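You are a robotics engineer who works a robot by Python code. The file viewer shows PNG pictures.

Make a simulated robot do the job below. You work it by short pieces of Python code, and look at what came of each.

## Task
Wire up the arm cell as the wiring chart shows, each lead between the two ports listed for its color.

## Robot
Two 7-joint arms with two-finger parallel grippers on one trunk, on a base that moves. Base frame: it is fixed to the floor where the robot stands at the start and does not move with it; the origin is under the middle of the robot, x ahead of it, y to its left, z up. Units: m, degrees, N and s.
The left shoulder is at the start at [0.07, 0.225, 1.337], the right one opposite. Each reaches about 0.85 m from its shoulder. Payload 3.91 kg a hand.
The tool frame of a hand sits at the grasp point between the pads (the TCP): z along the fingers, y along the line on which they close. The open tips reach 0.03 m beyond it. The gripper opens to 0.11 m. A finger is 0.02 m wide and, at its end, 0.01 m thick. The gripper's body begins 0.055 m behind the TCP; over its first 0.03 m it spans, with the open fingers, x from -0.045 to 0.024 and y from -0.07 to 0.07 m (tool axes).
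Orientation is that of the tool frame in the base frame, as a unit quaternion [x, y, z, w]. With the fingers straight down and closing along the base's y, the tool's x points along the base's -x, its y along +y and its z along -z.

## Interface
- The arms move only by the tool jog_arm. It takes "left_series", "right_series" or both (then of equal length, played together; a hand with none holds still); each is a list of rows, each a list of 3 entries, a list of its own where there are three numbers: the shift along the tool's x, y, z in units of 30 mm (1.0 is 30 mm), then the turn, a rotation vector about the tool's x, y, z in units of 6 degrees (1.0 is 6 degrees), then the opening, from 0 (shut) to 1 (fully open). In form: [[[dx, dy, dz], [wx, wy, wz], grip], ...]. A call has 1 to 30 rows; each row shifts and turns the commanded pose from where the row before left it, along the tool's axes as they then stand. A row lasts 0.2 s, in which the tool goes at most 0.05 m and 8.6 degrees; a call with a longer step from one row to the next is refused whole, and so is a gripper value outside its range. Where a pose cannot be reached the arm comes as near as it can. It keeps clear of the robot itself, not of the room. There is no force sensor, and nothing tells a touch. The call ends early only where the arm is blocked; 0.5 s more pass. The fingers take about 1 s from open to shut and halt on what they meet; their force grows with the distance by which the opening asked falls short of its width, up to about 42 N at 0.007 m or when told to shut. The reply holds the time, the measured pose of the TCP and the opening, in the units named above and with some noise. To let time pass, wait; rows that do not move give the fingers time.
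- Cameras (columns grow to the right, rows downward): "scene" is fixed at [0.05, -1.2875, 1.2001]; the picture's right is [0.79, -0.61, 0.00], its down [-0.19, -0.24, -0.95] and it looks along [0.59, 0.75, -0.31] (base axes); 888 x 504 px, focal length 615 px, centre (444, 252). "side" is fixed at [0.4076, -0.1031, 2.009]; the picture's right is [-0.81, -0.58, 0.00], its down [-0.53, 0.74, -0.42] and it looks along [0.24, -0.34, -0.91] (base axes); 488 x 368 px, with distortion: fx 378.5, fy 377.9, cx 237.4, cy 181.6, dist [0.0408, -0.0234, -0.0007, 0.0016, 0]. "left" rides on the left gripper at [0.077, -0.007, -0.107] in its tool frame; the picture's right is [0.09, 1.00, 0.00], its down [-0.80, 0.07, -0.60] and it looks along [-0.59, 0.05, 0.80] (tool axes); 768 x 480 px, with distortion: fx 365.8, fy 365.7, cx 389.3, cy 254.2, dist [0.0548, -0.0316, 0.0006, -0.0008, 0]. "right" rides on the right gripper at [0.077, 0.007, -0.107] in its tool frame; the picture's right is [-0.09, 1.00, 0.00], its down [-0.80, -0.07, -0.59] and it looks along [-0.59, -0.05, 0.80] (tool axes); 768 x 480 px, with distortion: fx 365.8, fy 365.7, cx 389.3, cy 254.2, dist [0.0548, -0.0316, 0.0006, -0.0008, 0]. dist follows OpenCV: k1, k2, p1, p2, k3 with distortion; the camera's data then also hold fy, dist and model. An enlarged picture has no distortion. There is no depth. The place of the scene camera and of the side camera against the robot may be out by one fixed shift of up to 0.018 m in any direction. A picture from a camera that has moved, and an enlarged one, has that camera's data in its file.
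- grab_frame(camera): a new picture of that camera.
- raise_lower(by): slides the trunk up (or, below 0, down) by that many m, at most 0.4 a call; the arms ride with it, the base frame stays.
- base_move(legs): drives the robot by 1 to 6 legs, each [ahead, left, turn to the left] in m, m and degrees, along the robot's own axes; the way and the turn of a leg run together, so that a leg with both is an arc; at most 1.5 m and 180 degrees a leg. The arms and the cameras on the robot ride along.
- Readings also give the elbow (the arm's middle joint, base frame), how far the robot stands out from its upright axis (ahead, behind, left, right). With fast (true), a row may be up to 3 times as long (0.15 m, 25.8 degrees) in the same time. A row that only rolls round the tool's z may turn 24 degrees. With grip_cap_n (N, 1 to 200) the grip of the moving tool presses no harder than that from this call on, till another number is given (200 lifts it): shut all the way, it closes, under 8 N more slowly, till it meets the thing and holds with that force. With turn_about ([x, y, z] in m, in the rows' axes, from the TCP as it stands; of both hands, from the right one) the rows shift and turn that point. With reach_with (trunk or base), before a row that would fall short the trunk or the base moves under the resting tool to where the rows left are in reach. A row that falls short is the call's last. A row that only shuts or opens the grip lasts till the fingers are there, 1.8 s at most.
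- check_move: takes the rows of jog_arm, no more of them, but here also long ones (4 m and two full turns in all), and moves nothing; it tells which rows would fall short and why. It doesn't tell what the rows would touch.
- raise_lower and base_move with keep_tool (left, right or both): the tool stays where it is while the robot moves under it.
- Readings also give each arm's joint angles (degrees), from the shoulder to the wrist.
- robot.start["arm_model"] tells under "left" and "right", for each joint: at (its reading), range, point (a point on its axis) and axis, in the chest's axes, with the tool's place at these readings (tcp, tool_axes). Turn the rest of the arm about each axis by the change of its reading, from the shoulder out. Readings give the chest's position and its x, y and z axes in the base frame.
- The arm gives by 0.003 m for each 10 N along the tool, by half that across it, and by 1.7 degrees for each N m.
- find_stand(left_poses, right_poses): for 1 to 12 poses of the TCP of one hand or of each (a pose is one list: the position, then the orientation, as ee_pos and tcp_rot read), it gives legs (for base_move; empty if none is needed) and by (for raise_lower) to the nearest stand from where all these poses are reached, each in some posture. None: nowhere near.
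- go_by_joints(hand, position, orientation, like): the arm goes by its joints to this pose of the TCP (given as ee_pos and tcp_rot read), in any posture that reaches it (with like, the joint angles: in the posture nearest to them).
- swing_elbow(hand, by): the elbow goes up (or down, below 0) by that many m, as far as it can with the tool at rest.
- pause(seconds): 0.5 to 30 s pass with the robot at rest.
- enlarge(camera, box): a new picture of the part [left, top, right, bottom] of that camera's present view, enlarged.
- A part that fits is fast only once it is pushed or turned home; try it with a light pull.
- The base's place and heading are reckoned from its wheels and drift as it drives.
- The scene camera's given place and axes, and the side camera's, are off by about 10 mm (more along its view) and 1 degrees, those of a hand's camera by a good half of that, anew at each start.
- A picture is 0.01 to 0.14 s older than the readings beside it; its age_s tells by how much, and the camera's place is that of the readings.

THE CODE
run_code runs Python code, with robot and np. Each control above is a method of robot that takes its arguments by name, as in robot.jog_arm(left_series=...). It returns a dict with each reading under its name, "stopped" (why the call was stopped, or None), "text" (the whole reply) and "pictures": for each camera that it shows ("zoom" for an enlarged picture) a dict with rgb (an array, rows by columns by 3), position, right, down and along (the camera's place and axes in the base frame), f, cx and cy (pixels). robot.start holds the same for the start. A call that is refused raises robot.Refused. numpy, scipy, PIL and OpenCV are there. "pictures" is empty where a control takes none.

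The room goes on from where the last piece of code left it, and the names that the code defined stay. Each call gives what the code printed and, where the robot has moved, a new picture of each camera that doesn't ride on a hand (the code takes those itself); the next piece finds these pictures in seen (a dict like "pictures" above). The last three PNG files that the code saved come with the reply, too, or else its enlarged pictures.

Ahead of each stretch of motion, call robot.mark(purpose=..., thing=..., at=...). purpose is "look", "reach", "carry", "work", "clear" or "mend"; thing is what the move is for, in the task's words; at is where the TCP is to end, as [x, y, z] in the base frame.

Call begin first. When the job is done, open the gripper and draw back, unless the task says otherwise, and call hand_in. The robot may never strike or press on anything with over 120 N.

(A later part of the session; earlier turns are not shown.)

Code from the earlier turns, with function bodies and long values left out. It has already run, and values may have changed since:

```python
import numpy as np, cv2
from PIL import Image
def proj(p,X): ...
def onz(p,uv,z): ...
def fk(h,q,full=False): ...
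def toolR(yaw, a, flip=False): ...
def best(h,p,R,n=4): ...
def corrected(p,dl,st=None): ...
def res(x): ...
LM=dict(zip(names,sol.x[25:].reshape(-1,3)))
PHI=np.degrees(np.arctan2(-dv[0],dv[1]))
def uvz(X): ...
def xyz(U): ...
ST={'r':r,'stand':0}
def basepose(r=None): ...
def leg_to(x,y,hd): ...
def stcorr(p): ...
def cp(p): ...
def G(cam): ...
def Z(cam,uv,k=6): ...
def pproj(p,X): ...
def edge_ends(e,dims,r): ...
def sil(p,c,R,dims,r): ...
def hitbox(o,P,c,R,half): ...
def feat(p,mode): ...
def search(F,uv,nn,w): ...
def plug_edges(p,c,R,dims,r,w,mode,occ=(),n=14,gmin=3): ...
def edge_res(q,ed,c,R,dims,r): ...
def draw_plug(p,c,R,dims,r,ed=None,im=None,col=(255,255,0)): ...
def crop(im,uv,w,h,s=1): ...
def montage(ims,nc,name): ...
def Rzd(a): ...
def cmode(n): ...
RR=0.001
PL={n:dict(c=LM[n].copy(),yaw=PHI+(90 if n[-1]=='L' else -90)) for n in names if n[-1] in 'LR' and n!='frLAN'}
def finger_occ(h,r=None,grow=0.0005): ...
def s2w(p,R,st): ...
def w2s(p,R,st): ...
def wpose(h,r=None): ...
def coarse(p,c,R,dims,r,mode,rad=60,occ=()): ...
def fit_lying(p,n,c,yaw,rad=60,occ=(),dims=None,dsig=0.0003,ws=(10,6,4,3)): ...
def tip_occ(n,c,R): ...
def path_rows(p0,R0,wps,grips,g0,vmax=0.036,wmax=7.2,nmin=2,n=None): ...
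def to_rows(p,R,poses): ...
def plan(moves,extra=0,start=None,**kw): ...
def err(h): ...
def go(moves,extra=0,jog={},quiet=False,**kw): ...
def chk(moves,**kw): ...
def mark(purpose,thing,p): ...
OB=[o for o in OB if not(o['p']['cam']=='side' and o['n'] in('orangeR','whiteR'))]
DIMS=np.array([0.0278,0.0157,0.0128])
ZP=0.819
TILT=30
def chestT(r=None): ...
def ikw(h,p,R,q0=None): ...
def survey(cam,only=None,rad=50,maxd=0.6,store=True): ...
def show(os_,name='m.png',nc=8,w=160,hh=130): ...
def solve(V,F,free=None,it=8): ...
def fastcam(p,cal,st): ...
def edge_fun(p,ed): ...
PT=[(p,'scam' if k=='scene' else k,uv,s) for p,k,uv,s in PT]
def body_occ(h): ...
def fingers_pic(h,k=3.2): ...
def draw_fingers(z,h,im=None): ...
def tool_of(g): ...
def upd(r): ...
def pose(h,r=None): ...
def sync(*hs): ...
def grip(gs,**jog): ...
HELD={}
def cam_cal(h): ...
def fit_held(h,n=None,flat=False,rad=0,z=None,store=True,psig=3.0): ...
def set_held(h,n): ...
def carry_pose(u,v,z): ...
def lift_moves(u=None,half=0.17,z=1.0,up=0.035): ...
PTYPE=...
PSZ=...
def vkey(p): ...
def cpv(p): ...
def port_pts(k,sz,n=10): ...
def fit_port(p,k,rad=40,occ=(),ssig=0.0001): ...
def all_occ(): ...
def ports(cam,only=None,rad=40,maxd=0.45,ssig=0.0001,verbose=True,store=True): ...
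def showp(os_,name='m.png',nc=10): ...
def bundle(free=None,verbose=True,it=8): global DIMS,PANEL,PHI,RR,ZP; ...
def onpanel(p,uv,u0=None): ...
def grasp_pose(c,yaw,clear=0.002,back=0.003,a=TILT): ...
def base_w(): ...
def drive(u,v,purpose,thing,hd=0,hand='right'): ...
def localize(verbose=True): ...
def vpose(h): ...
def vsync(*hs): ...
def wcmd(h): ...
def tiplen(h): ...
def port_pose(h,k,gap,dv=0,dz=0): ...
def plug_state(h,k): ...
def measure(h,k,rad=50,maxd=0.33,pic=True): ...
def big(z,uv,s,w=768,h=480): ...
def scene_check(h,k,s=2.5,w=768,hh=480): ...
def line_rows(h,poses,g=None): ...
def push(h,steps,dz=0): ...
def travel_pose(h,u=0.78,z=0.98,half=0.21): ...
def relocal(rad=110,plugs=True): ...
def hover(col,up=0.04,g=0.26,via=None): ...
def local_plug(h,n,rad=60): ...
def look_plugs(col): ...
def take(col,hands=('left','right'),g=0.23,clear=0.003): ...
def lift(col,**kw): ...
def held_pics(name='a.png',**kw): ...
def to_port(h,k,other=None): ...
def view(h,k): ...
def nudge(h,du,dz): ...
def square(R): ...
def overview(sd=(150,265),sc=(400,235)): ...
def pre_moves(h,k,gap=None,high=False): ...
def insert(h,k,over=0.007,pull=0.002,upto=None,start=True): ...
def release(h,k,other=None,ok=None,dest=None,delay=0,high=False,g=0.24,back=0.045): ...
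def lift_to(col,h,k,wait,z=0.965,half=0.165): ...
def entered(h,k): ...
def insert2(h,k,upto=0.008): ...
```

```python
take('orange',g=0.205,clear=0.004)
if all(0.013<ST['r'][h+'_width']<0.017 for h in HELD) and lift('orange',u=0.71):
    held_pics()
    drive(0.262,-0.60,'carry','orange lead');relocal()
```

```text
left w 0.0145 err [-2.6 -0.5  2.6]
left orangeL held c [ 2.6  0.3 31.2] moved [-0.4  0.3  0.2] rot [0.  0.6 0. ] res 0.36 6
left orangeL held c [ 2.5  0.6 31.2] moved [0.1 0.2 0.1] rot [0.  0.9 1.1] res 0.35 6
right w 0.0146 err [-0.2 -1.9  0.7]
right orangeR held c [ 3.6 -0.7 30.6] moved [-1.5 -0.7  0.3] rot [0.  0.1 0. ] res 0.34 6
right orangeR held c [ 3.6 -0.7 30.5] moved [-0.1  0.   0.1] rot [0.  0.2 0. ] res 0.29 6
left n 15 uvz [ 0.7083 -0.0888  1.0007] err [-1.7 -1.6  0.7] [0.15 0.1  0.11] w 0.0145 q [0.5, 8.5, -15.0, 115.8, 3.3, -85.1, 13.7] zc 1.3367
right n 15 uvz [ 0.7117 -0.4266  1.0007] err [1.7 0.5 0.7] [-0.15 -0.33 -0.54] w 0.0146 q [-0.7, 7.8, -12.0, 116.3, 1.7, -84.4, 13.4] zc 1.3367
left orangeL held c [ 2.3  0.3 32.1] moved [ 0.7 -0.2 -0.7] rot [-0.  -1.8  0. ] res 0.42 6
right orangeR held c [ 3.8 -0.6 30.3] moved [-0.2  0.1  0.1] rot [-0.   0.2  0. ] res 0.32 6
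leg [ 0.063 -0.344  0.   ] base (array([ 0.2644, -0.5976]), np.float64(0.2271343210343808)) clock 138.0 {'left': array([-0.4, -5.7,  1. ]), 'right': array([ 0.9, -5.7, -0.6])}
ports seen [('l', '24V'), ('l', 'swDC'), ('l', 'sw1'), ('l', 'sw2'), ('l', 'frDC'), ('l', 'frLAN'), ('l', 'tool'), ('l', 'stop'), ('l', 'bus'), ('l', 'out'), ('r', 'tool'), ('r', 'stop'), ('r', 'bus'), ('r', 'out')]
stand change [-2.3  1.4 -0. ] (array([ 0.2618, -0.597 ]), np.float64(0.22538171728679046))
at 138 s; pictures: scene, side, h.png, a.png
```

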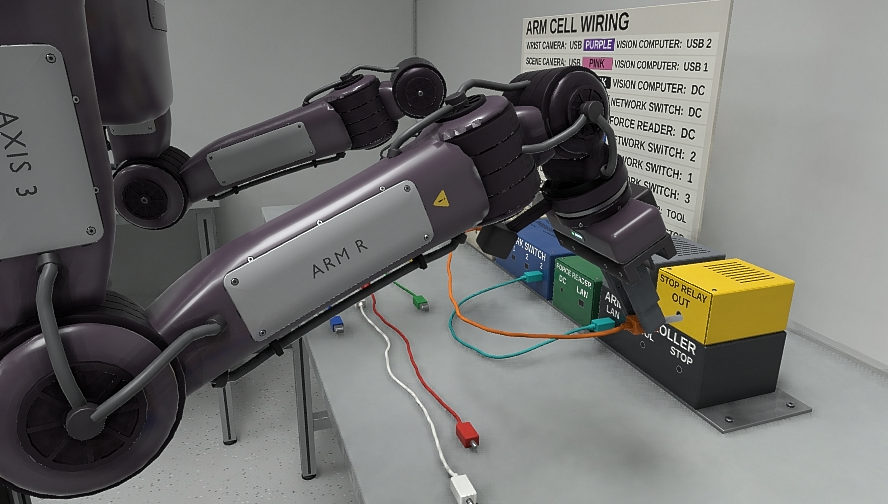

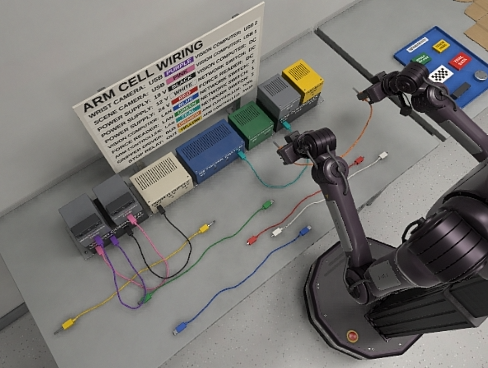

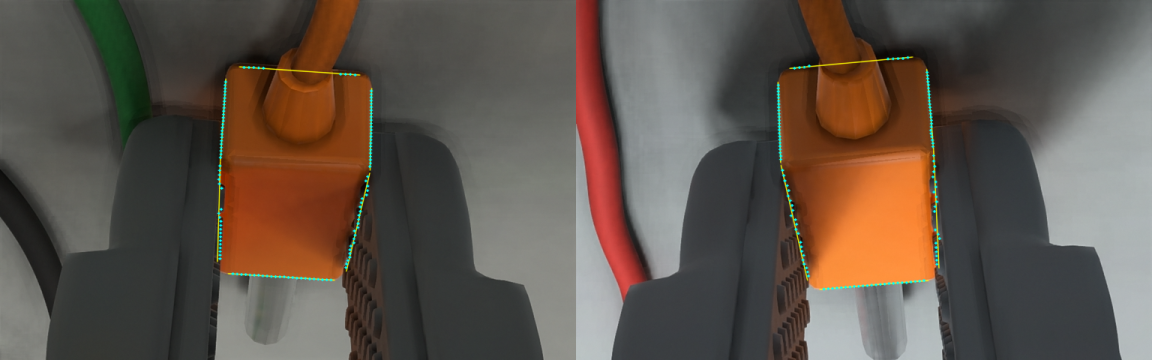

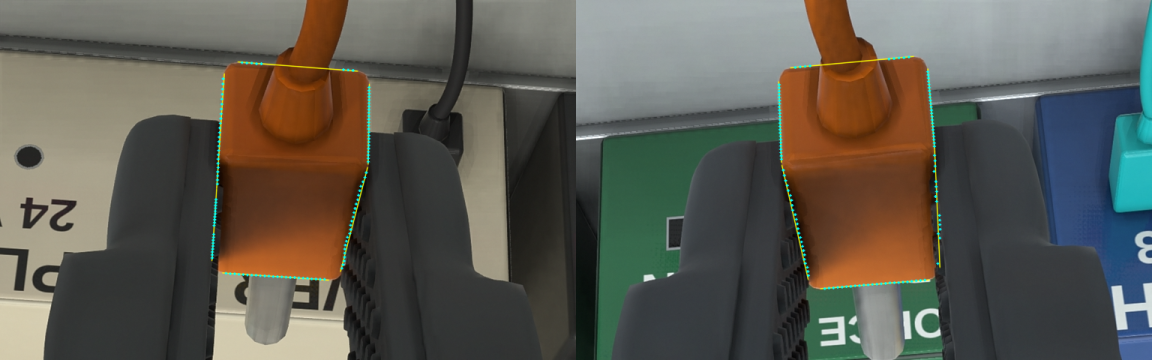

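```python
for h in HELD: fit_held(h)
def tip_check(h,k,w=760,hh=400):
    tp,tR=vpose(h);c=tp+tR@HELD[h]['c'];R=tR@HELD[h]['R'];X=c+R@[0.038,0,0]
    z=Z('scene',proj(cp(G('scene')),X)[0]);q=cp(z);dep=(X-q['position'])@q['along'];b=big(z,pproj(q,X)[0],12*dep*1000/z['f'],w,hh);qb=cp(b);im=b['rgb'].copy()
    n=np.cross(R[:,0],X-q['position']);n/=np.linalg.norm(n);n*=np.sign(n[2]);offs=[]
    for s in(-1,1):
        P=np.array([c+R@[t,0,0]+s*n*0.003175 for t in np.linspace(0.022,0.040,10)]);uv=pproj(qb,P)
        for u in uv: cv2.circle(im,tuple(((u-0.5)*16).astype(int)),16,(255,255,0),-1,cv2.LINE_AA,4)
    u=pproj(qb,c+R@[0.044,0,0])[0];cv2.circle(im,tuple(((u-0.5)*16).astype(int)),40,(0,255,255),1,cv2.LINE_AA,4)
    P,N=port_pts(k,PSZ[PTYPE[k]])
    for u in pproj(qb,LM[k]+P@np.array([xyz([0,1,0]),[0,0,1.]])): cv2.circle(im,tuple(((u-0.5)*16).astype(int)),12,(255,0,0),-1,cv2.LINE_AA,4)
    z=Z(h,proj(cp(ST['g'][h]),X)[0],6);z['vk']=vkey(ST['g'][h]);q=cpv(z);b=big(z,pproj(q,X)[0],1.2,400,hh);b['vk']=z['vk'];qb=cpv(b);im2=b['rgb'].copy()
    for s in(-1,1):
        for u in pproj(qb,np.array([c+R@[t,s*0.003175,0] for t in np.linspace(0.026,0.042,6)])): cv2.circle(im2,tuple(((u-0.5)*16).astype(int)),16,(255,255,0),-1,cv2.LINE_AA,4)
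    for u in pproj(qb,LM[k]+P@np.array([xyz([0,1,0]),[0,0,1.]])): cv2.circle(im2,tuple(((u-0.5)*16).astype(int)),12,(255,0,0),-1,cv2.LINE_AA,4)
    Image.fromarray(np.hstack([im2,im])).save('a.png')
if to_port('right','tool'): view('right','tool');tip_check('right','tool')
```

```text
left orangeL held c [ 2.4  0.4 31.9] moved [-0.2  0.   0.1] rot [-0. -0.  0.] res 0.3 6
right orangeR held c [ 3.6 -0.6 30.6] moved [ 0.3 -0.  -0.2] rot [-0.  -0.1  0. ] res 0.24 6
right n 7 uvz [ 0.8442 -0.6258  0.8879] err [ 1.3  2.5 -1.2] [-0.33 -0.14 -0.08] w 0.0146 q [19.2, 3.9, -39.2, 79.0, 12.0, -67.4, 28.2] zc 1.3363
right ports frLAN:0.1 tool:0.3 stop:0.2 | bad [] vw [-1.4  0.3  0.6 -0.3 -0.7  0.6]
right orangeR held c [ 3.7 -0.6 30.5] moved [-0.1 -0.   0.1] rot [-0.  -0.1  0. ] res 0.23 6
right orangeR -> tool tip du,dv,dz [-12.27   0.76  -0.85] body gap 42.27 rpy [-0.31 -0.3  -0.13]
scene says plug is off by du,dz [-0.61  0.45] res 0.1 edges 5 px/mm 5.5
at 140 s; pictures: scene, side, h.png, a.png
```

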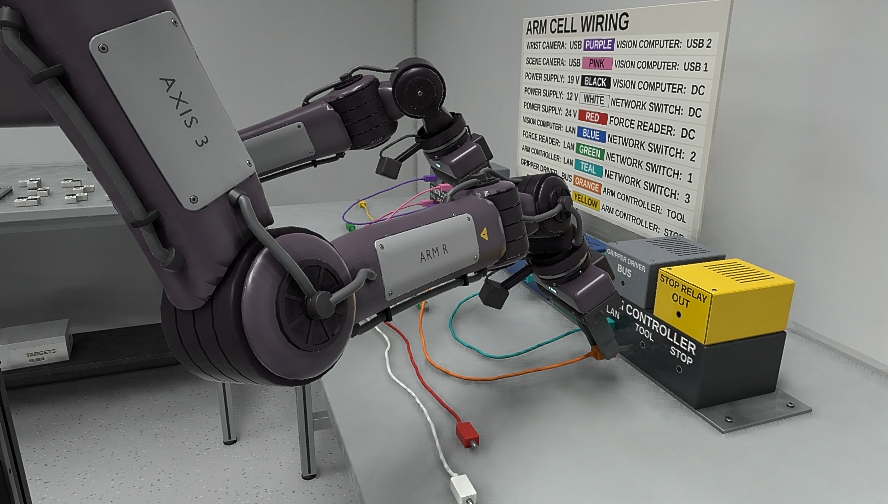

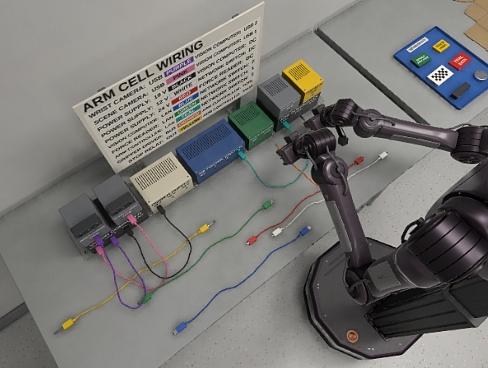

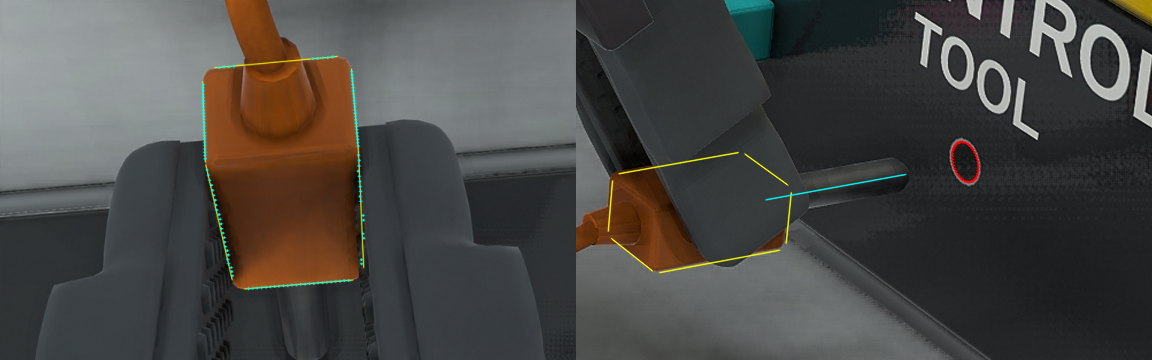

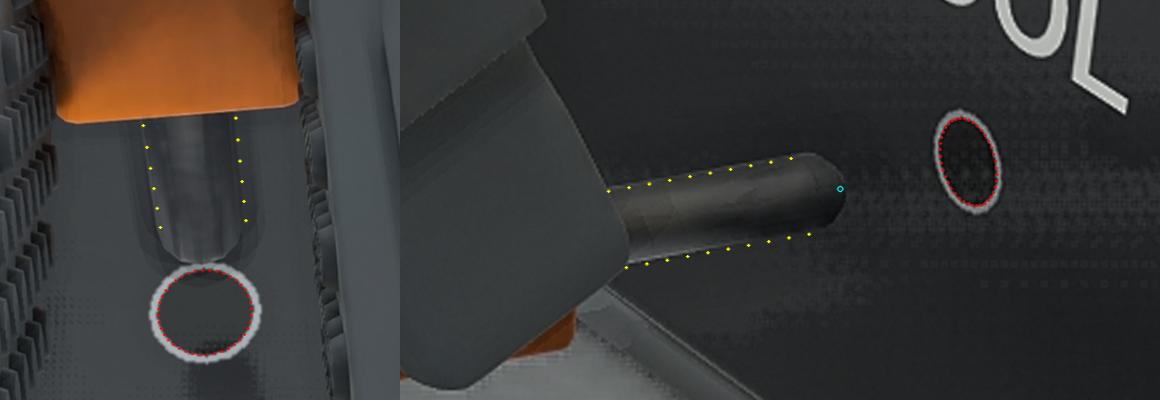

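```python
nudge('right',-0.6,0.42)
def insert3(h,k):
    insert(h,k,upto=0.009);d=entered(h,k)
    if d[0]>3 and np.abs(d[1:]).max()<1.3:
        insert(h,k,upto=0.024,start=False);d=entered(h,k)
        if d[0]>17: insert(h,k,start=False)
        else: print('LAGS')
    else: print('NOT ENTERED')
    return view(h,k)
insert3('right','tool')
```

```text
err [-0.7  0.2  1.5] [ 0.35  0.47 -0.01] 0.0146 141.9
right ports frLAN:0.0 stop:0.0 | bad [] vw [-0.3 -0.8 -0.2  0.9 -0.3 -0.2]
right orangeR held c [ 3.7 -0.6 30.4] moved [ 0.5  0.  -0.4] rot [-0.  0.  0.] res 0.29 6
right orangeR -> tool tip du,dv,dz [ 7.99  0.15 -0.2 ] body gap 22.01 rpy [ 0.31  0.58 -0.01]
right orangeR -> tool tip du,dv,dz [7.49 0.14 0.19] body gap 22.51 rpy [ 0.31  0.53 -0.02]
err [-5.1 -0.8 -0.1] [0.31 0.72 0.22] 0.0146 143.1
right ports frLAN:0.0 stop:0.1 | bad [] vw [ 0.6  0.6  0.1 -0.8  1.  -1.6]
right orangeR held c [ 3.8 -0.6 30.2] moved [ 0.3  0.  -0.2] rot [-0.   0.2  0. ] res 0.16 6
right orangeR -> tool tip du,dv,dz [19.41  0.14 -0.49] body gap 10.59 rpy [0.22 0.87 0.31]
right orangeR -> tool tip du,dv,dz [19.11  0.13 -0.11] body gap 10.89 rpy [0.22 0.69 0.31]
err [ 2.7 -0.3  0.2] [0.31 0.29 0.33] 0.0146 144.7
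right ports frLAN:0.0 stop:0.0 | bad [] vw [-0.1 -0.1 -0.2  0.1 -0.2  1. ]
right orangeR held c [ 3.8 -0.6 30.1] moved [ 0.3  0.  -0.2] rot [-0.   0.2  0. ] res 0.15 6
right orangeR -> tool tip du,dv,dz [30.57  0.18 -0.49] body gap -0.57 rpy [0.34 0.46 0.31]
scene says plug is off by du,dz [-0.57  0.24] res 0.18 edges 3 px/mm 5.5
at 145 s; pictures: scene, side, h.png
```

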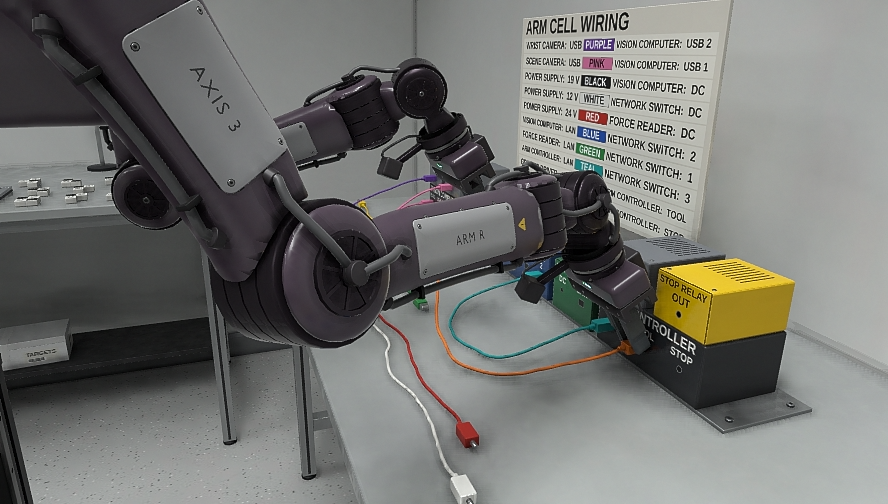

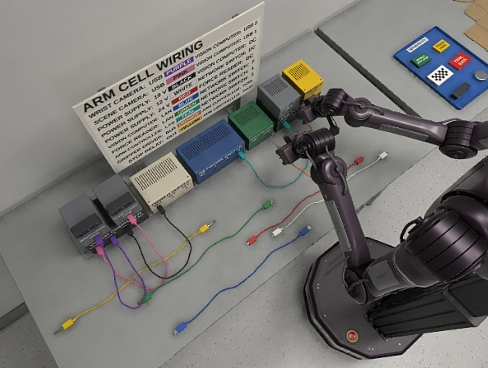

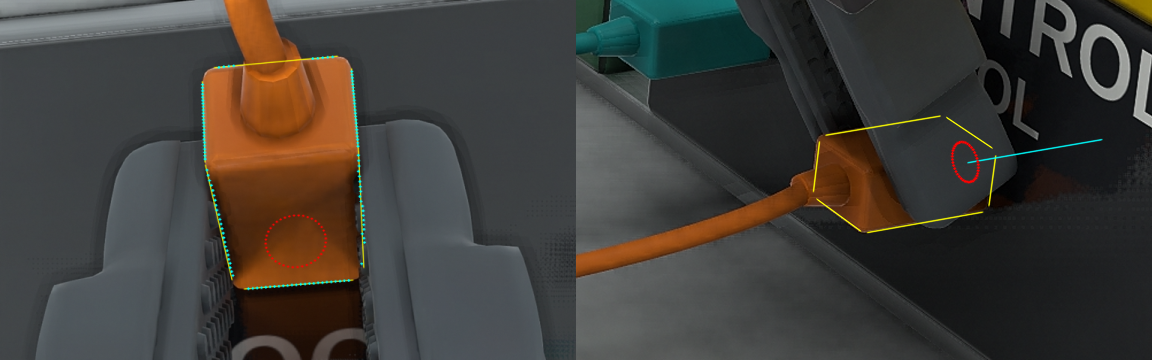

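```python
def travel_pose(h,u=None,z=0.98,half=0.21,yaw=55):
    s=1 if h=='left' else -1;b=base_w()[0];return xyz([b[0]+0.515 if u is None else u,b[1]+s*half,z]),toolR(PHI+s*yaw,22)
if release('right','tool','left','bus',dest=travel_pose('right',u=0.70,z=0.97,yaw=45),delay=2): view('left','bus');tip_check('left','bus')
```

```text
right err [-4.9 -0.9  2.1] q [6.4, 33.9, -39.4, 119.4, 36.3, -103.1, 52.5] 148.4
left err [-2.4 -1.3  2.1] q [22.0, 4.1, -40.3, 87.4, 11.2, -78.4, 29.3] 148.4
left ports frDC:0.1 frLAN:0.2 stop:0.1 out:0.1 | bad [] vw [-1.2 -0.1  0.1 -0.  -1.7  0.3]
left orangeL held c [ 2.4  0.4 31.8] moved [-0.1  0.   0. ] rot [-0.  0.  0.] res 0.33 6
left orangeL -> bus tip du,dv,dz [-16.07  -2.77   2.26] body gap 46.07 rpy [ 0.2  -0.24 -0.04]
scene says plug is off by du,dz [-0.88  0.45] res 0.09 edges 2 px/mm 5.5
at 148 s; pictures: scene, side, h.png, a.png
```

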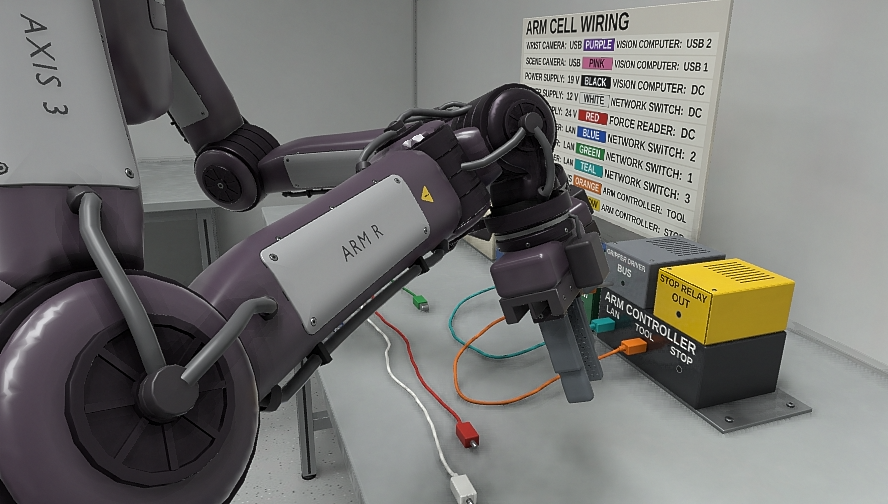

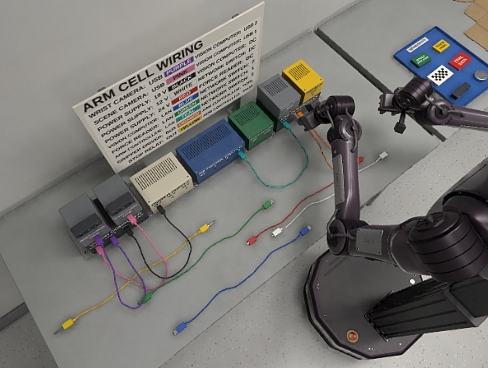

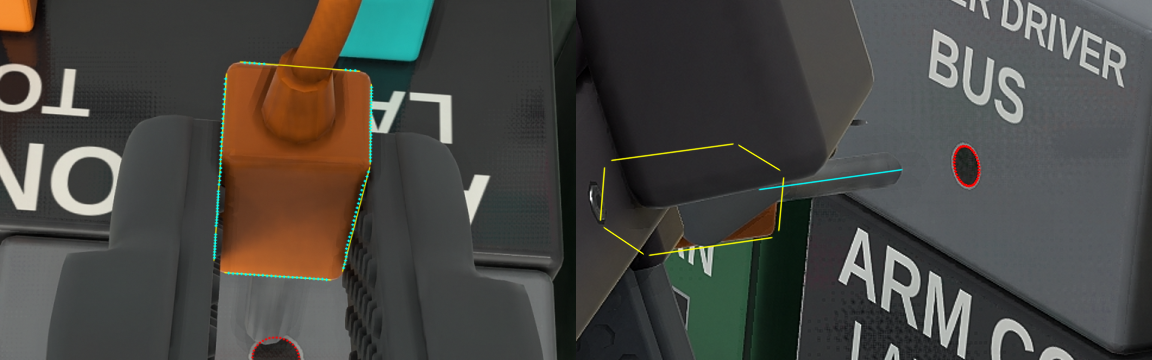

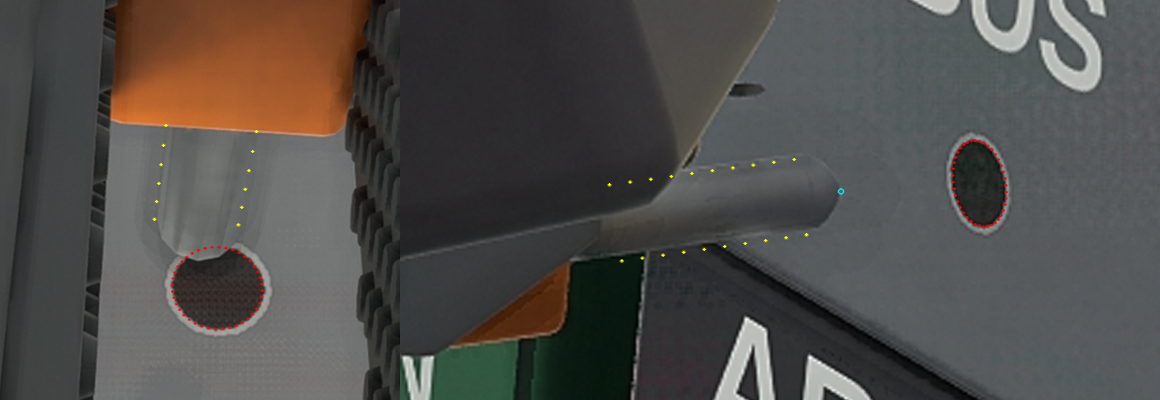

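```python
nudge('left',-0.75,0.42)
def insert2(h,k,upto=0.008,over=0.007):
    insert(h,k,upto=upto);d=entered(h,k)
    if d[0]>2.5 and np.abs(d[1:]).max()<1.3: insert(h,k,start=False,over=over)
    else: print('NOT ENTERED')
    return view(h,k)
insert2('left','bus',upto=0.010,over=0.008)
```

```text
err [0.1 1.  0. ] [-0.24  0.05 -0.06] 0.0145 150.0
left ports frDC:0.1 frLAN:0.0 stop:0.3 out:0.3 | bad [] vw [-0.5 -0.2 -0.2  0.3 -1.4  1.5]
left orangeL held c [ 2.4  0.4 31.8] moved [ 0.8 -0.  -0.4] rot [-0. -0.  0.] res 0.33 6
left orangeL -> bus tip du,dv,dz [10.57 -0.04 -0.52] body gap 19.43 rpy [-0.2   0.02 -0.16]
left orangeL -> bus tip du,dv,dz [ 9.79 -0.04 -0.12] body gap 20.21 rpy [-0.2   0.05 -0.17]
err [ 2.5 -0.2  0.6] [-0.14 -0.09 -0.28] 0.0145 152.5
left ports frDC:0.1 frLAN:0.3 stop:0.3 out:0.3 | bad [] vw [ 0.3 -0.5  0.3  1.3  0.4 -1.5]
left orangeL held c [ 2.5  0.4 31.6] moved [ 0.6 -0.  -0.3] rot [-0.   0.2  0. ] res 0.25 6
left orangeL -> bus tip du,dv,dz [31.06 -0.07 -0.57] body gap -1.06 rpy [-0.21  0.16 -0.23]
scene says plug is off by du,dz [-0.87  0.39] res 0.12 edges 3 px/mm 5.5
at 153 s; pictures: scene, side, h.png
```

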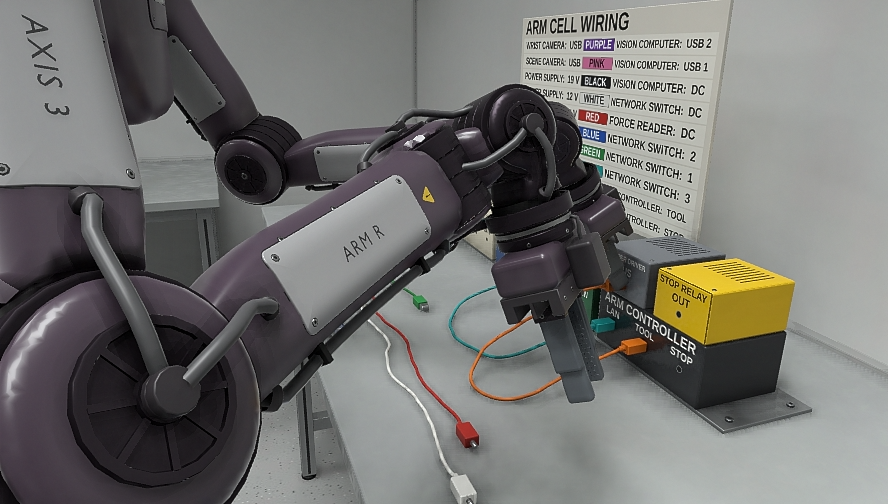

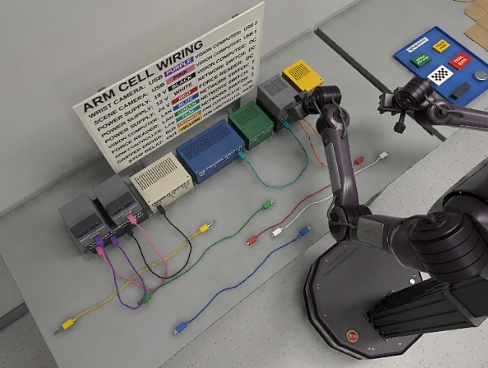

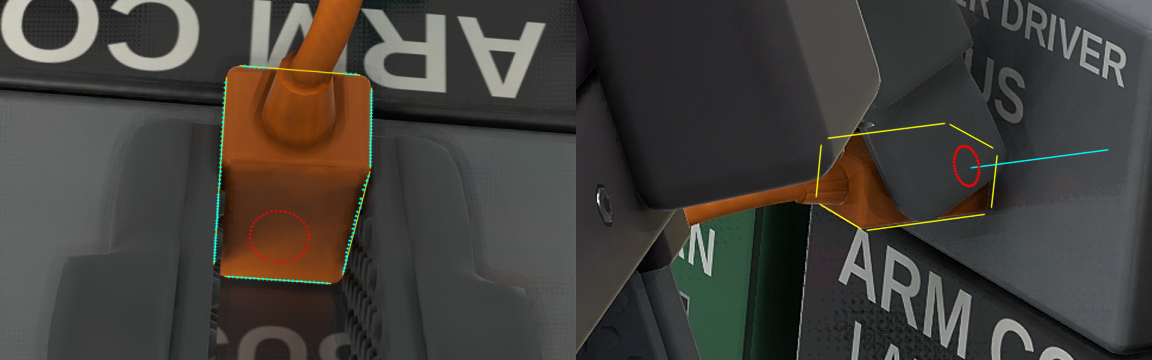

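```python
release('left','bus')
drive(0.225,-0.09,'reach','green lead');relocal()
o=survey('left',['greenL'],store=False)+survey('right',['greenR'],store=False)+survey('side',['greenL'],store=False,rad=10)
z=Z('left',proj(cp(ST['g']['left']),PL['greenL']['c'])[0],2.5)
montage([cv2.resize(i,(576,360),interpolation=cv2.INTER_AREA) for i in [draw_plug(z,PL['greenL']['c'],Rzd(PL['greenL']['yaw']),DIMS,RR),ST['g']['left']['rgb']]],2,'h.png')
```

```text
left err [-4.3  1.4 -0.8] q [19.6, 24.0, -37.7, 102.2, 32.8, -106.0, 56.4] 156.0
leg [-0.035  0.507  0.   ] base (array([ 0.2264, -0.0973]), np.float64(-0.27461828271320954)) clock 159.2 {'left': array([-4. , -1.2, -0.1]), 'right': array([-5.5, -1.7,  1.6])}
ports seen [('l', 'vcLAN'), ('r', 'sw1'), ('r', 'sw2')]
stand change [ 0.4 -0.5  5.6] (array([ 0.2269, -0.0977]), np.float64(0.04603700234393315))
left greenL d [-0.3 -0.7 -0.2] yaw 0.4 [27.8 15.8 12.9] 0.17 
right greenR d [0.5 0.8 0.2] yaw 0.1 [27.8 15.8 12.8] 0.13 
side greenL d [ 0.   5.4 -1.1] yaw 0.7 [27.8 15.8 12.8] 0.15 BAD
at 159 s; pictures: scene, side, h.png
```

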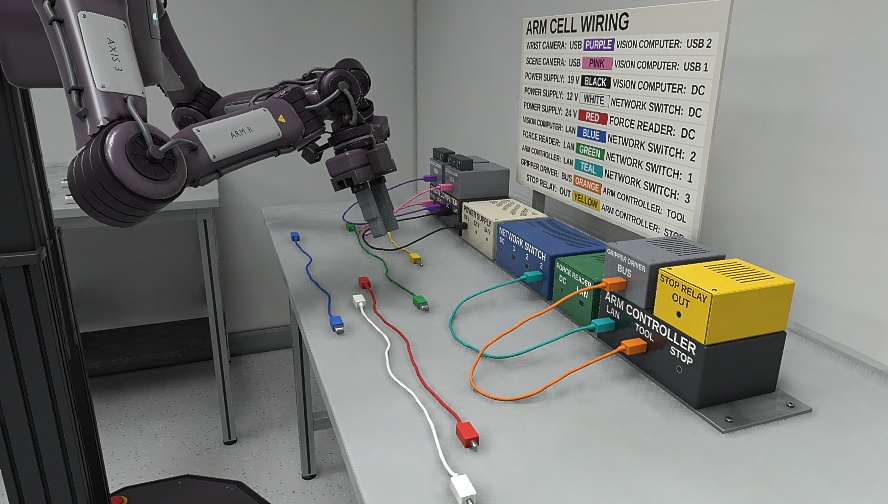

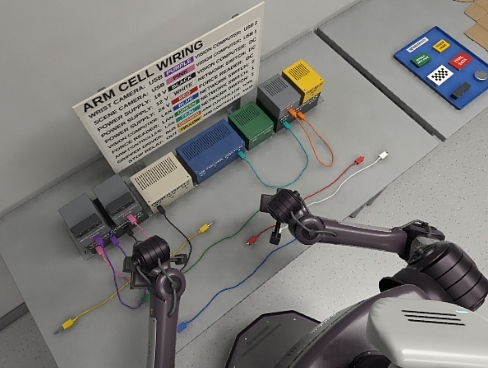

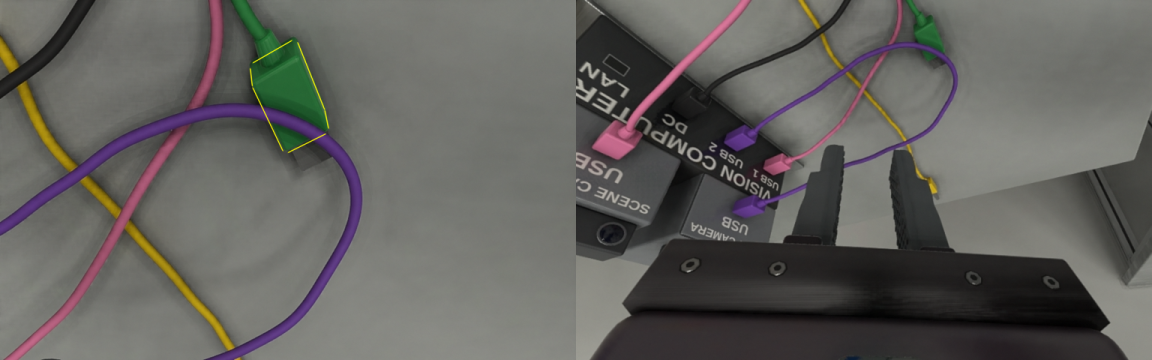

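```python
q=cp(z);c=PL['greenL']['c'];R=Rzd(PL['greenL']['yaw']);print(uvz(c))
for nm,pts,zz in [('purple',[(130,138),(160,122),(195,112),(230,109),(262,113),(300,125),(330,142),(352,175)],0.8352),('pink',[(214,2),(216,40),(213,70),(203,100),(175,143)],0.823)]:
    print(nm,[tuple((R.T@(onz(q,np.array(p_)*768/576,zz)-c)*1000)[:2].round(0)) for p_ in pts])
a=Z('scene',(362,226),6);Image.fromarray(crop(a['rgb'],(444,252),800,400,2)).save('a.png')
```

```text
[0.7044 0.143  0.8264]
purple [(np.float64(-20.0), np.float64(-49.0)), (np.float64(-20.0), np.float64(-37.0)), (np.float64(-17.0), np.float64(-26.0)), (np.float64(-12.0), np.float64(-16.0)), (np.float64(-6.0), np.float64(-8.0)), (np.float64(4.0), np.float64(1.0)), (np.float64(15.0), np.float64(7.0)), (np.float64(31.0), np.float64(10.0))]
pink [(np.float64(-37.0), np.float64(-9.0)), (np.float64(-27.0), np.float64(-13.0)), (np.float64(-19.0), np.float64(-18.0)), (np.float64(-12.0), np.float64(-25.0)), (np.float64(-4.0), np.float64(-40.0))]
at 159 s; pictures: a.png
```

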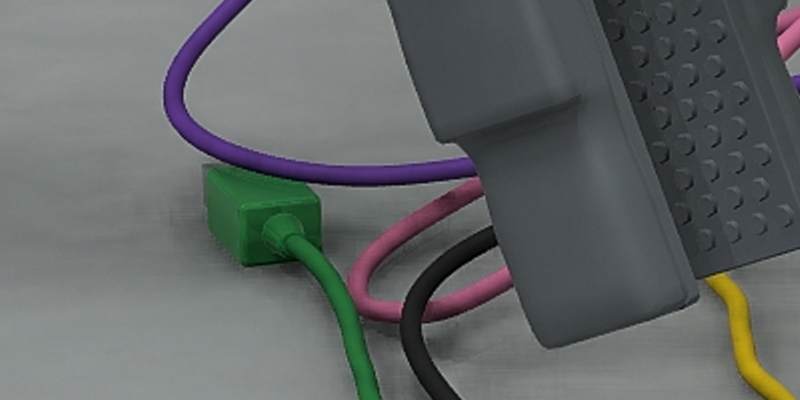

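```python
def hover1(h,n,up=0.035,g=0.26):
    p,R=grasp_pose(PL[n]['c'],PL[n]['yaw'],back=0.004);vsync(h);mv={h:[(p+[0,0,up+0.025],R,g),(p+[0,0,up],R,g)]}
    t=robot.check_move(**plan(mv)[0])['text']
    if 'every row' not in t: print(t);return False
    mark('reach',n[:-1]+' lead',p);go(mv)
    montage([cv2.resize(i,(576,360),interpolation=cv2.INTER_AREA) for i in [local_plug(h,n),ST['g'][h]['rgb']]],2,'a.png');return True
hover1('right','greenR')
```

```text
right n 8 uvz [ 0.715  -0.3134  0.8882] err [-1.2  2.3  0.3] [0.25 0.08 0.02] w 0.0289 q [25.2, 22.4, -53.4, 83.6, 39.7, -107.6, 90.5] zc 1.337
right greenR vs map [-0.5  0.4 -0.1] yaw -0.2 res 0.37 5
at 162 s; pictures: scene, side, a.png
```

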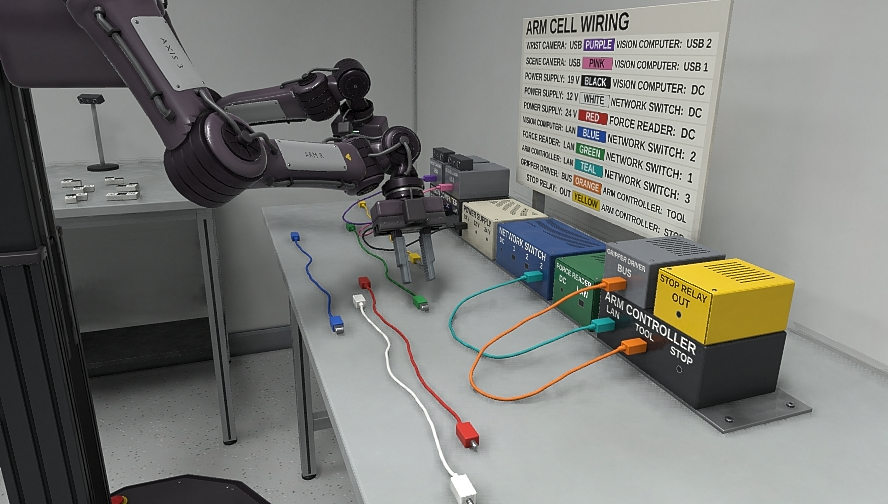

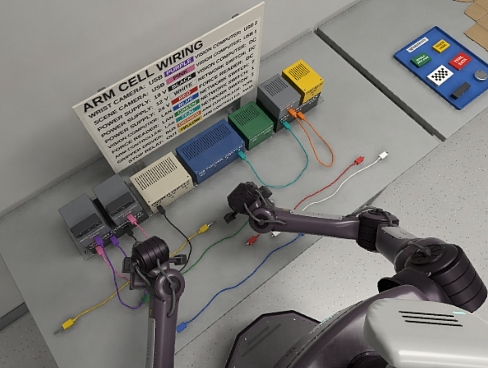

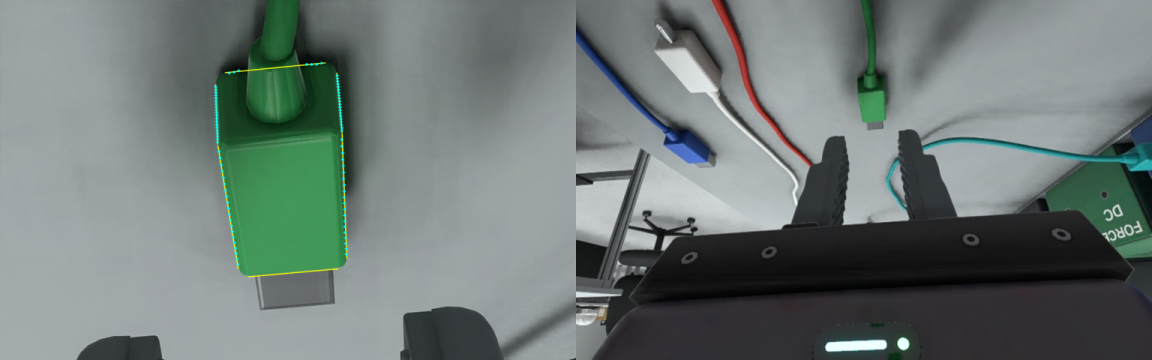

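```python
take('green',hands=('right',),clear=0.0035)
p,R=wcmd('right');U=uvz(p)
mv={'right':[(p+[0,0,0.025],R,0),(xyz([0.682,U[1]-0.012,U[2]+0.05]),toolR(PHI-87,TILT),0)]}
t=robot.check_move(**plan(mv,vmax=0.022)[0])['text'];print(t)
if 'every row' in t and 0.013<ST['r']['right_width']<0.017:
    mark('carry','green lead',mv['right'][-1][0]);go(mv,vmax=0.022)
    drive(0.222,-0.30,'carry','green lead')
    overview((175,255),(390,250))
    Image.fromarray(ST['g']['left']['rgb']).save('h.png')
```

```text
right w 0.0147 err [-0.2  0.1  0.4]
right greenR held c [ 2.5 -0.6 31.1] moved [-0.4 -0.6 -0.2] rot [-0.5  0.5  0. ] res 0.23 6
right greenR held c [ 2.6 -0.6 31. ] moved [-0.1  0.   0.1] rot [-0.6  0.3  0. ] res 0.15 6
every row is in reach
right n 5 uvz [ 0.6813 -0.327   0.9052] err [-0.6  0.3  0.8] [-0.27 -0.13 -0.29] w 0.0147 q [22.8, 30.0, -56.1, 94.6, 40.9, -111.2, 92.0] zc 1.337
leg [-0.005 -0.203  0.   ] base (array([ 0.2251, -0.2945]), np.float64(-0.2539629976560711)) clock 167.0 {'left': array([-4.2,  3.7,  1. ]), 'right': array([-0.9, -0.3,  0.5])}
at 167 s; pictures: scene, side, a.png, h.png
```

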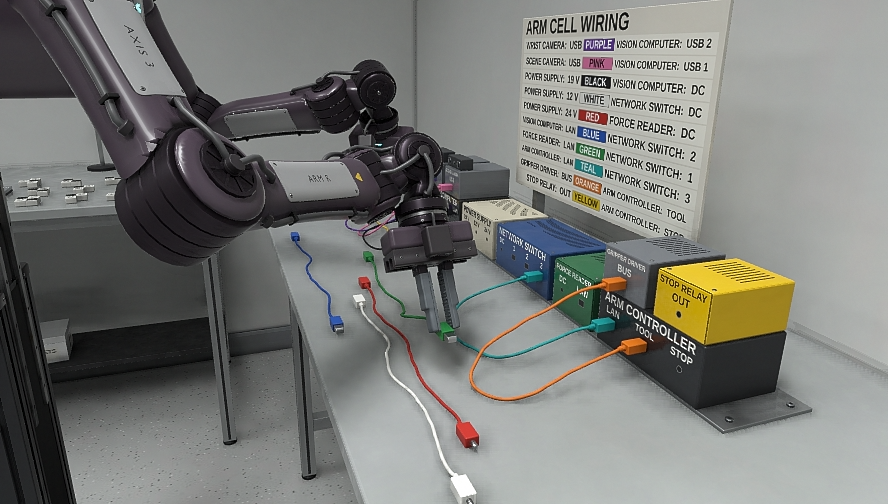

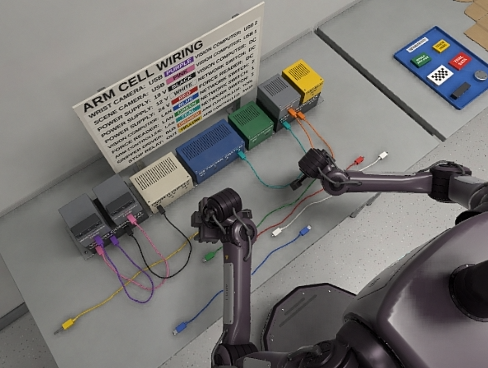

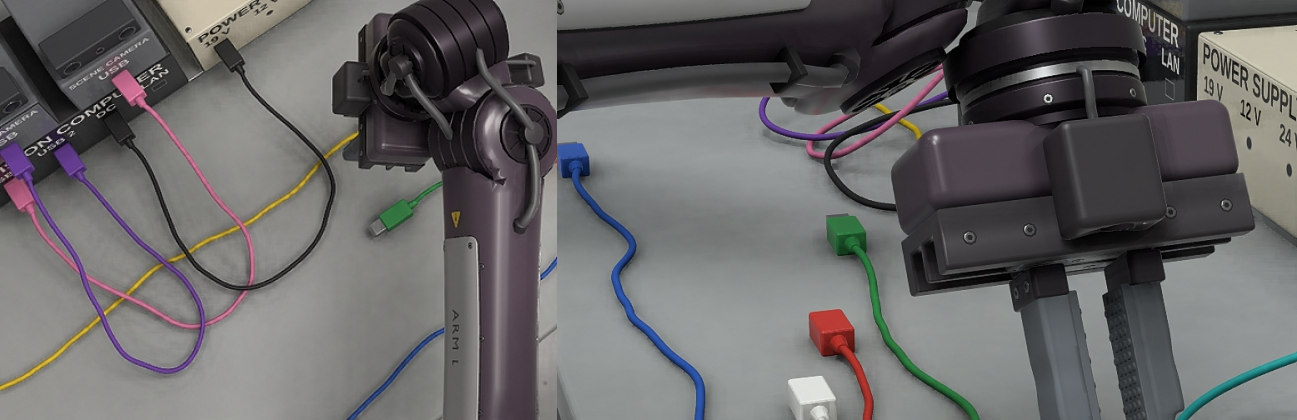

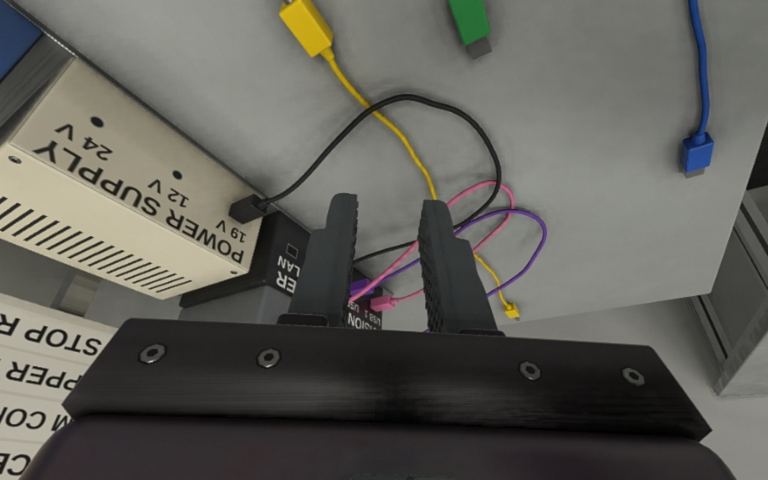

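```python
def moved(n):
    old=n[:-1]+n[-1].lower();PL[old]=dict(PL[n])
    for o in OB:
        if o['n']==n: o['n']=old
    PT[:]=[(p,old if k==n else k,uv,s) for p,k,uv,s in PT]
moved('greenL');relocal()
c=onz(cp(G('scene')),(368.5,257),ZP);PL['greenL']=dict(c=c,yaw=PHI+88);print(uvz(c))
o1=survey('scene',['greenL'],store=False,rad=15);x=o1[0]['x'];c=onz(cp(o1[0]['p']),pproj(cp(o1[0]['p']),x[:3])[0],ZP);PL['greenL']=dict(c=c,yaw=x[3]);print(uvz(c),x[3]-PHI)
hover1('left','greenL')
```

```text
ports seen [('l', 'vcLAN'), ('l', '12V'), ('l', '24V')]
stand change [-0.6 -1.5 -1.1] (array([ 0.225 , -0.2961]), np.float64(-0.3149972729758339))
[ 0.6923 -0.0796  0.8264]
scene greenL d [0.1 0.7 0.2] yaw -0.0 [27.8 15.8 12.8] 0.11 BAD
[ 0.6926 -0.0783  0.8264] 87.9775505628271
left n 7 uvz [ 0.6935 -0.0916  0.8891] err [1.5 0.3 1.2] [ 0.    0.17 -0.2 ] w 0.0286 q [24.9, 23.9, -56.9, 86.9, 41.0, -109.4, 92.3] zc 1.3365
left greenL vs map [ 1.2  1.3 -0.1] yaw -0.2 res 0.25 5
at 170 s; pictures: scene, side, a.png
```

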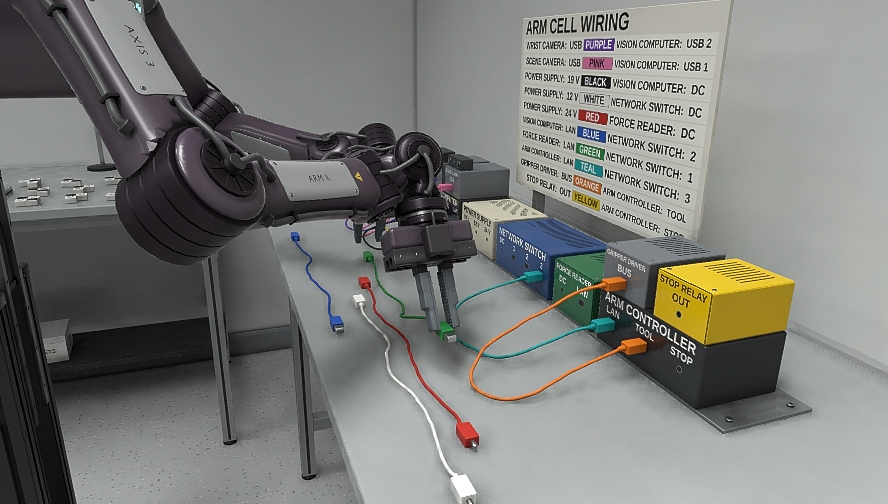

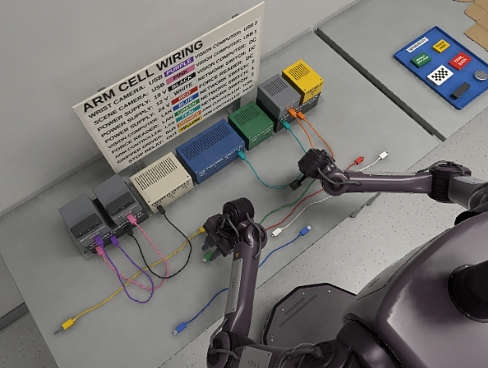

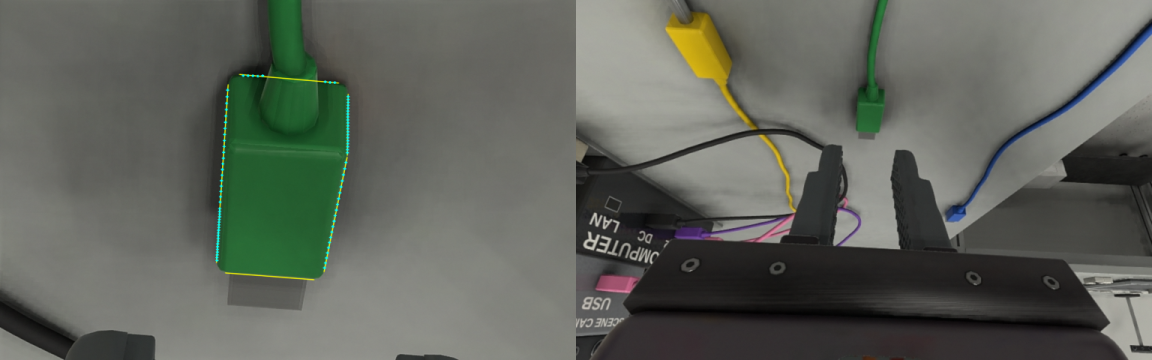

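```python
take('green',hands=('left',),clear=0.0035);vsync('right')
for h,k in[('left','sw1'),('right','frLAN')]:
    q_,e,m=ikw(h,*port_pose(h,k,-0.022));print(h,q_.round(0),round(e,4),round(m))
if 0.013<ST['r']['left_width']<0.017 and lift_to('green','left','sw1',(0.80,-0.53,0.975),z=0.98): view('left','sw1')
```

```text
left w 0.0148 err [ 0.9 -1.  -1.8]
left greenL held c [ 1.7  0.7 29.8] moved [-0.4  0.7  1.4] rot [0.  0.4 1.5] res 0.34 6
left greenL held c [ 1.7  0.7 29.8] moved [ 0.  0. -0.] rot [0.  0.  1.5] res 0.36 6
left [ 47.   5. -54.  50. -28. -51.  74.] 0.0 28
right [ 39.  23. -41.  61. -35. -47.  68.] 0.0 46
span [0.384 0.378 0.371 0.365 0.36  0.355 0.35  0.343 0.334 0.324 0.316 0.309 0.302 0.296 0.29  0.285 0.284 0.286]
left n 18 uvz [ 0.8588 -0.2654  0.8868] err [-0.1 -1.  -0.6] [ 0.08 -0.39  0.02] w 0.0148 q [27.2, 0.1, -34.6, 65.9, 3.3, -62.3, 30.4] zc 1.3357
right n 18 uvz [ 0.7995 -0.5292  0.9754] err [-0.5  0.9  0.4] [ 0.04 -0.12 -0.15] w 0.0147 q [7.8, 0.4, 1.9, 101.4, -6.0, -79.0, 4.4] zc 1.3357
left ports 12V:0.0 24V:0.2 swDC:0.2 sw2:0.0 frDC:0.1 | bad [] vw [ 0.7 -0.3 -0.2  0.3  3.6 -1.5]
left greenL held c [ 1.8  0.3 29.7] moved [-0.1 -0.4  0. ] rot [-0. -0. -0.] res 0.36 6
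left greenL -> sw1 tip du,dv,dz [-14.39  -0.69  -0.66] body gap 27.39 rpy [ 0.08 -0.38 -1.25]
scene says plug is off by du,dz [-0.52  0.33] res 0.18 edges 3 px/mm 5.5
at 176 s; pictures: scene, side, h.png
```

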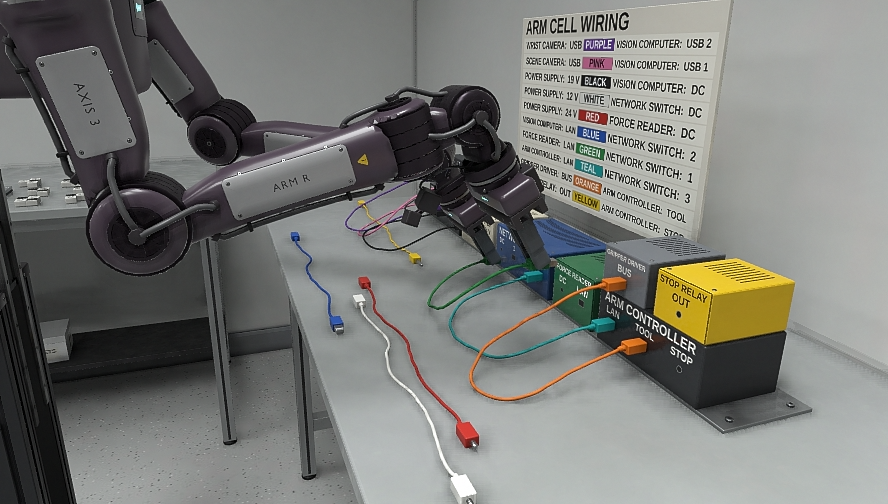

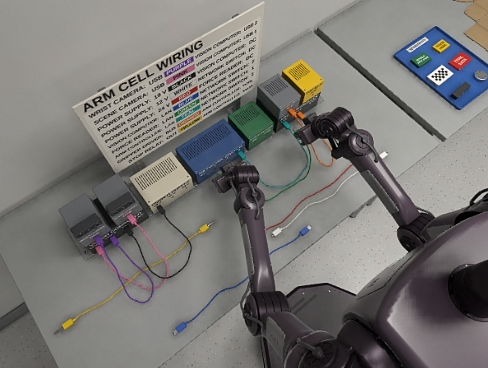

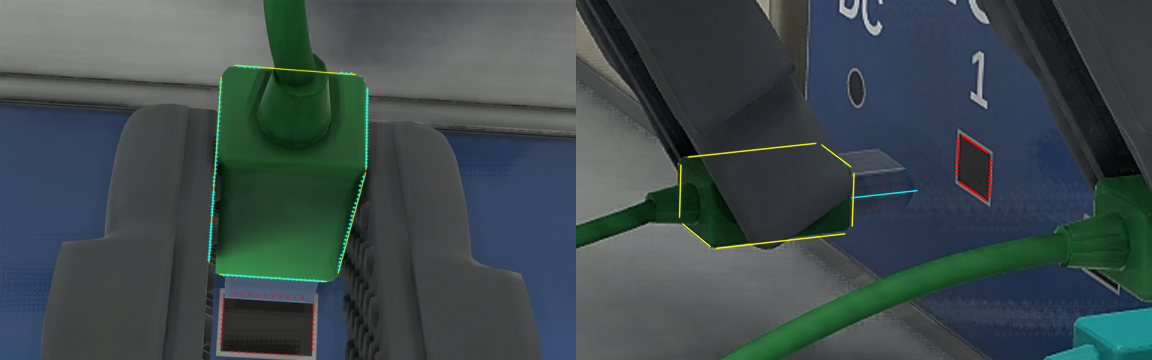

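```python
nudge('left',-0.55,0.35)
insert2('left','sw1',over=0.0075)
```

```text
err [-0.4 -0.6 -0.5] [ 0.21  0.1  -0.04] 0.0148 177.7
left ports 12V:0.1 24V:0.2 swDC:0.3 sw2:0.1 | bad [] vw [-0.2  0.1 -1.  -0.2  2.6  0.1]
left greenL held c [ 1.9  0.3 29.5] moved [ 0.3  0.  -0.3] rot [-0.  -0.2 -0. ] res 0.26 6
left greenL -> sw1 tip du,dv,dz [ 6.93 -0.35 -0.23] body gap 6.07 rpy [ 0.28 -0.06  0.09]
left greenL -> sw1 tip du,dv,dz [ 6.64 -0.36 -0.06] body gap 6.36 rpy [0.27 0.11 0.09]
err [ 1.9 -1.6 -0. ] [ 0.34  0.02 -0.18] 0.0148 179.5
left ports 12V:0.1 24V:0.2 swDC:0.3 sw2:0.2 | bad [] vw [ 0.7  0.2  0.3 -0.2  2.6 -2.9]
left greenL held c [ 1.9  0.3 29.5] moved [ 0.3  0.  -0.2] rot [-0.  -0.2 -0. ] res 0.26 6
left greenL -> sw1 tip du,dv,dz [13.52 -0.34 -0.18] body gap -0.52 rpy [ 0.26 -0.15  0.02]
scene says plug is off by du,dz [-0.42  0.31] res 0.12 edges 3 px/mm 5.5
at 180 s; pictures: scene, side, h.png
```

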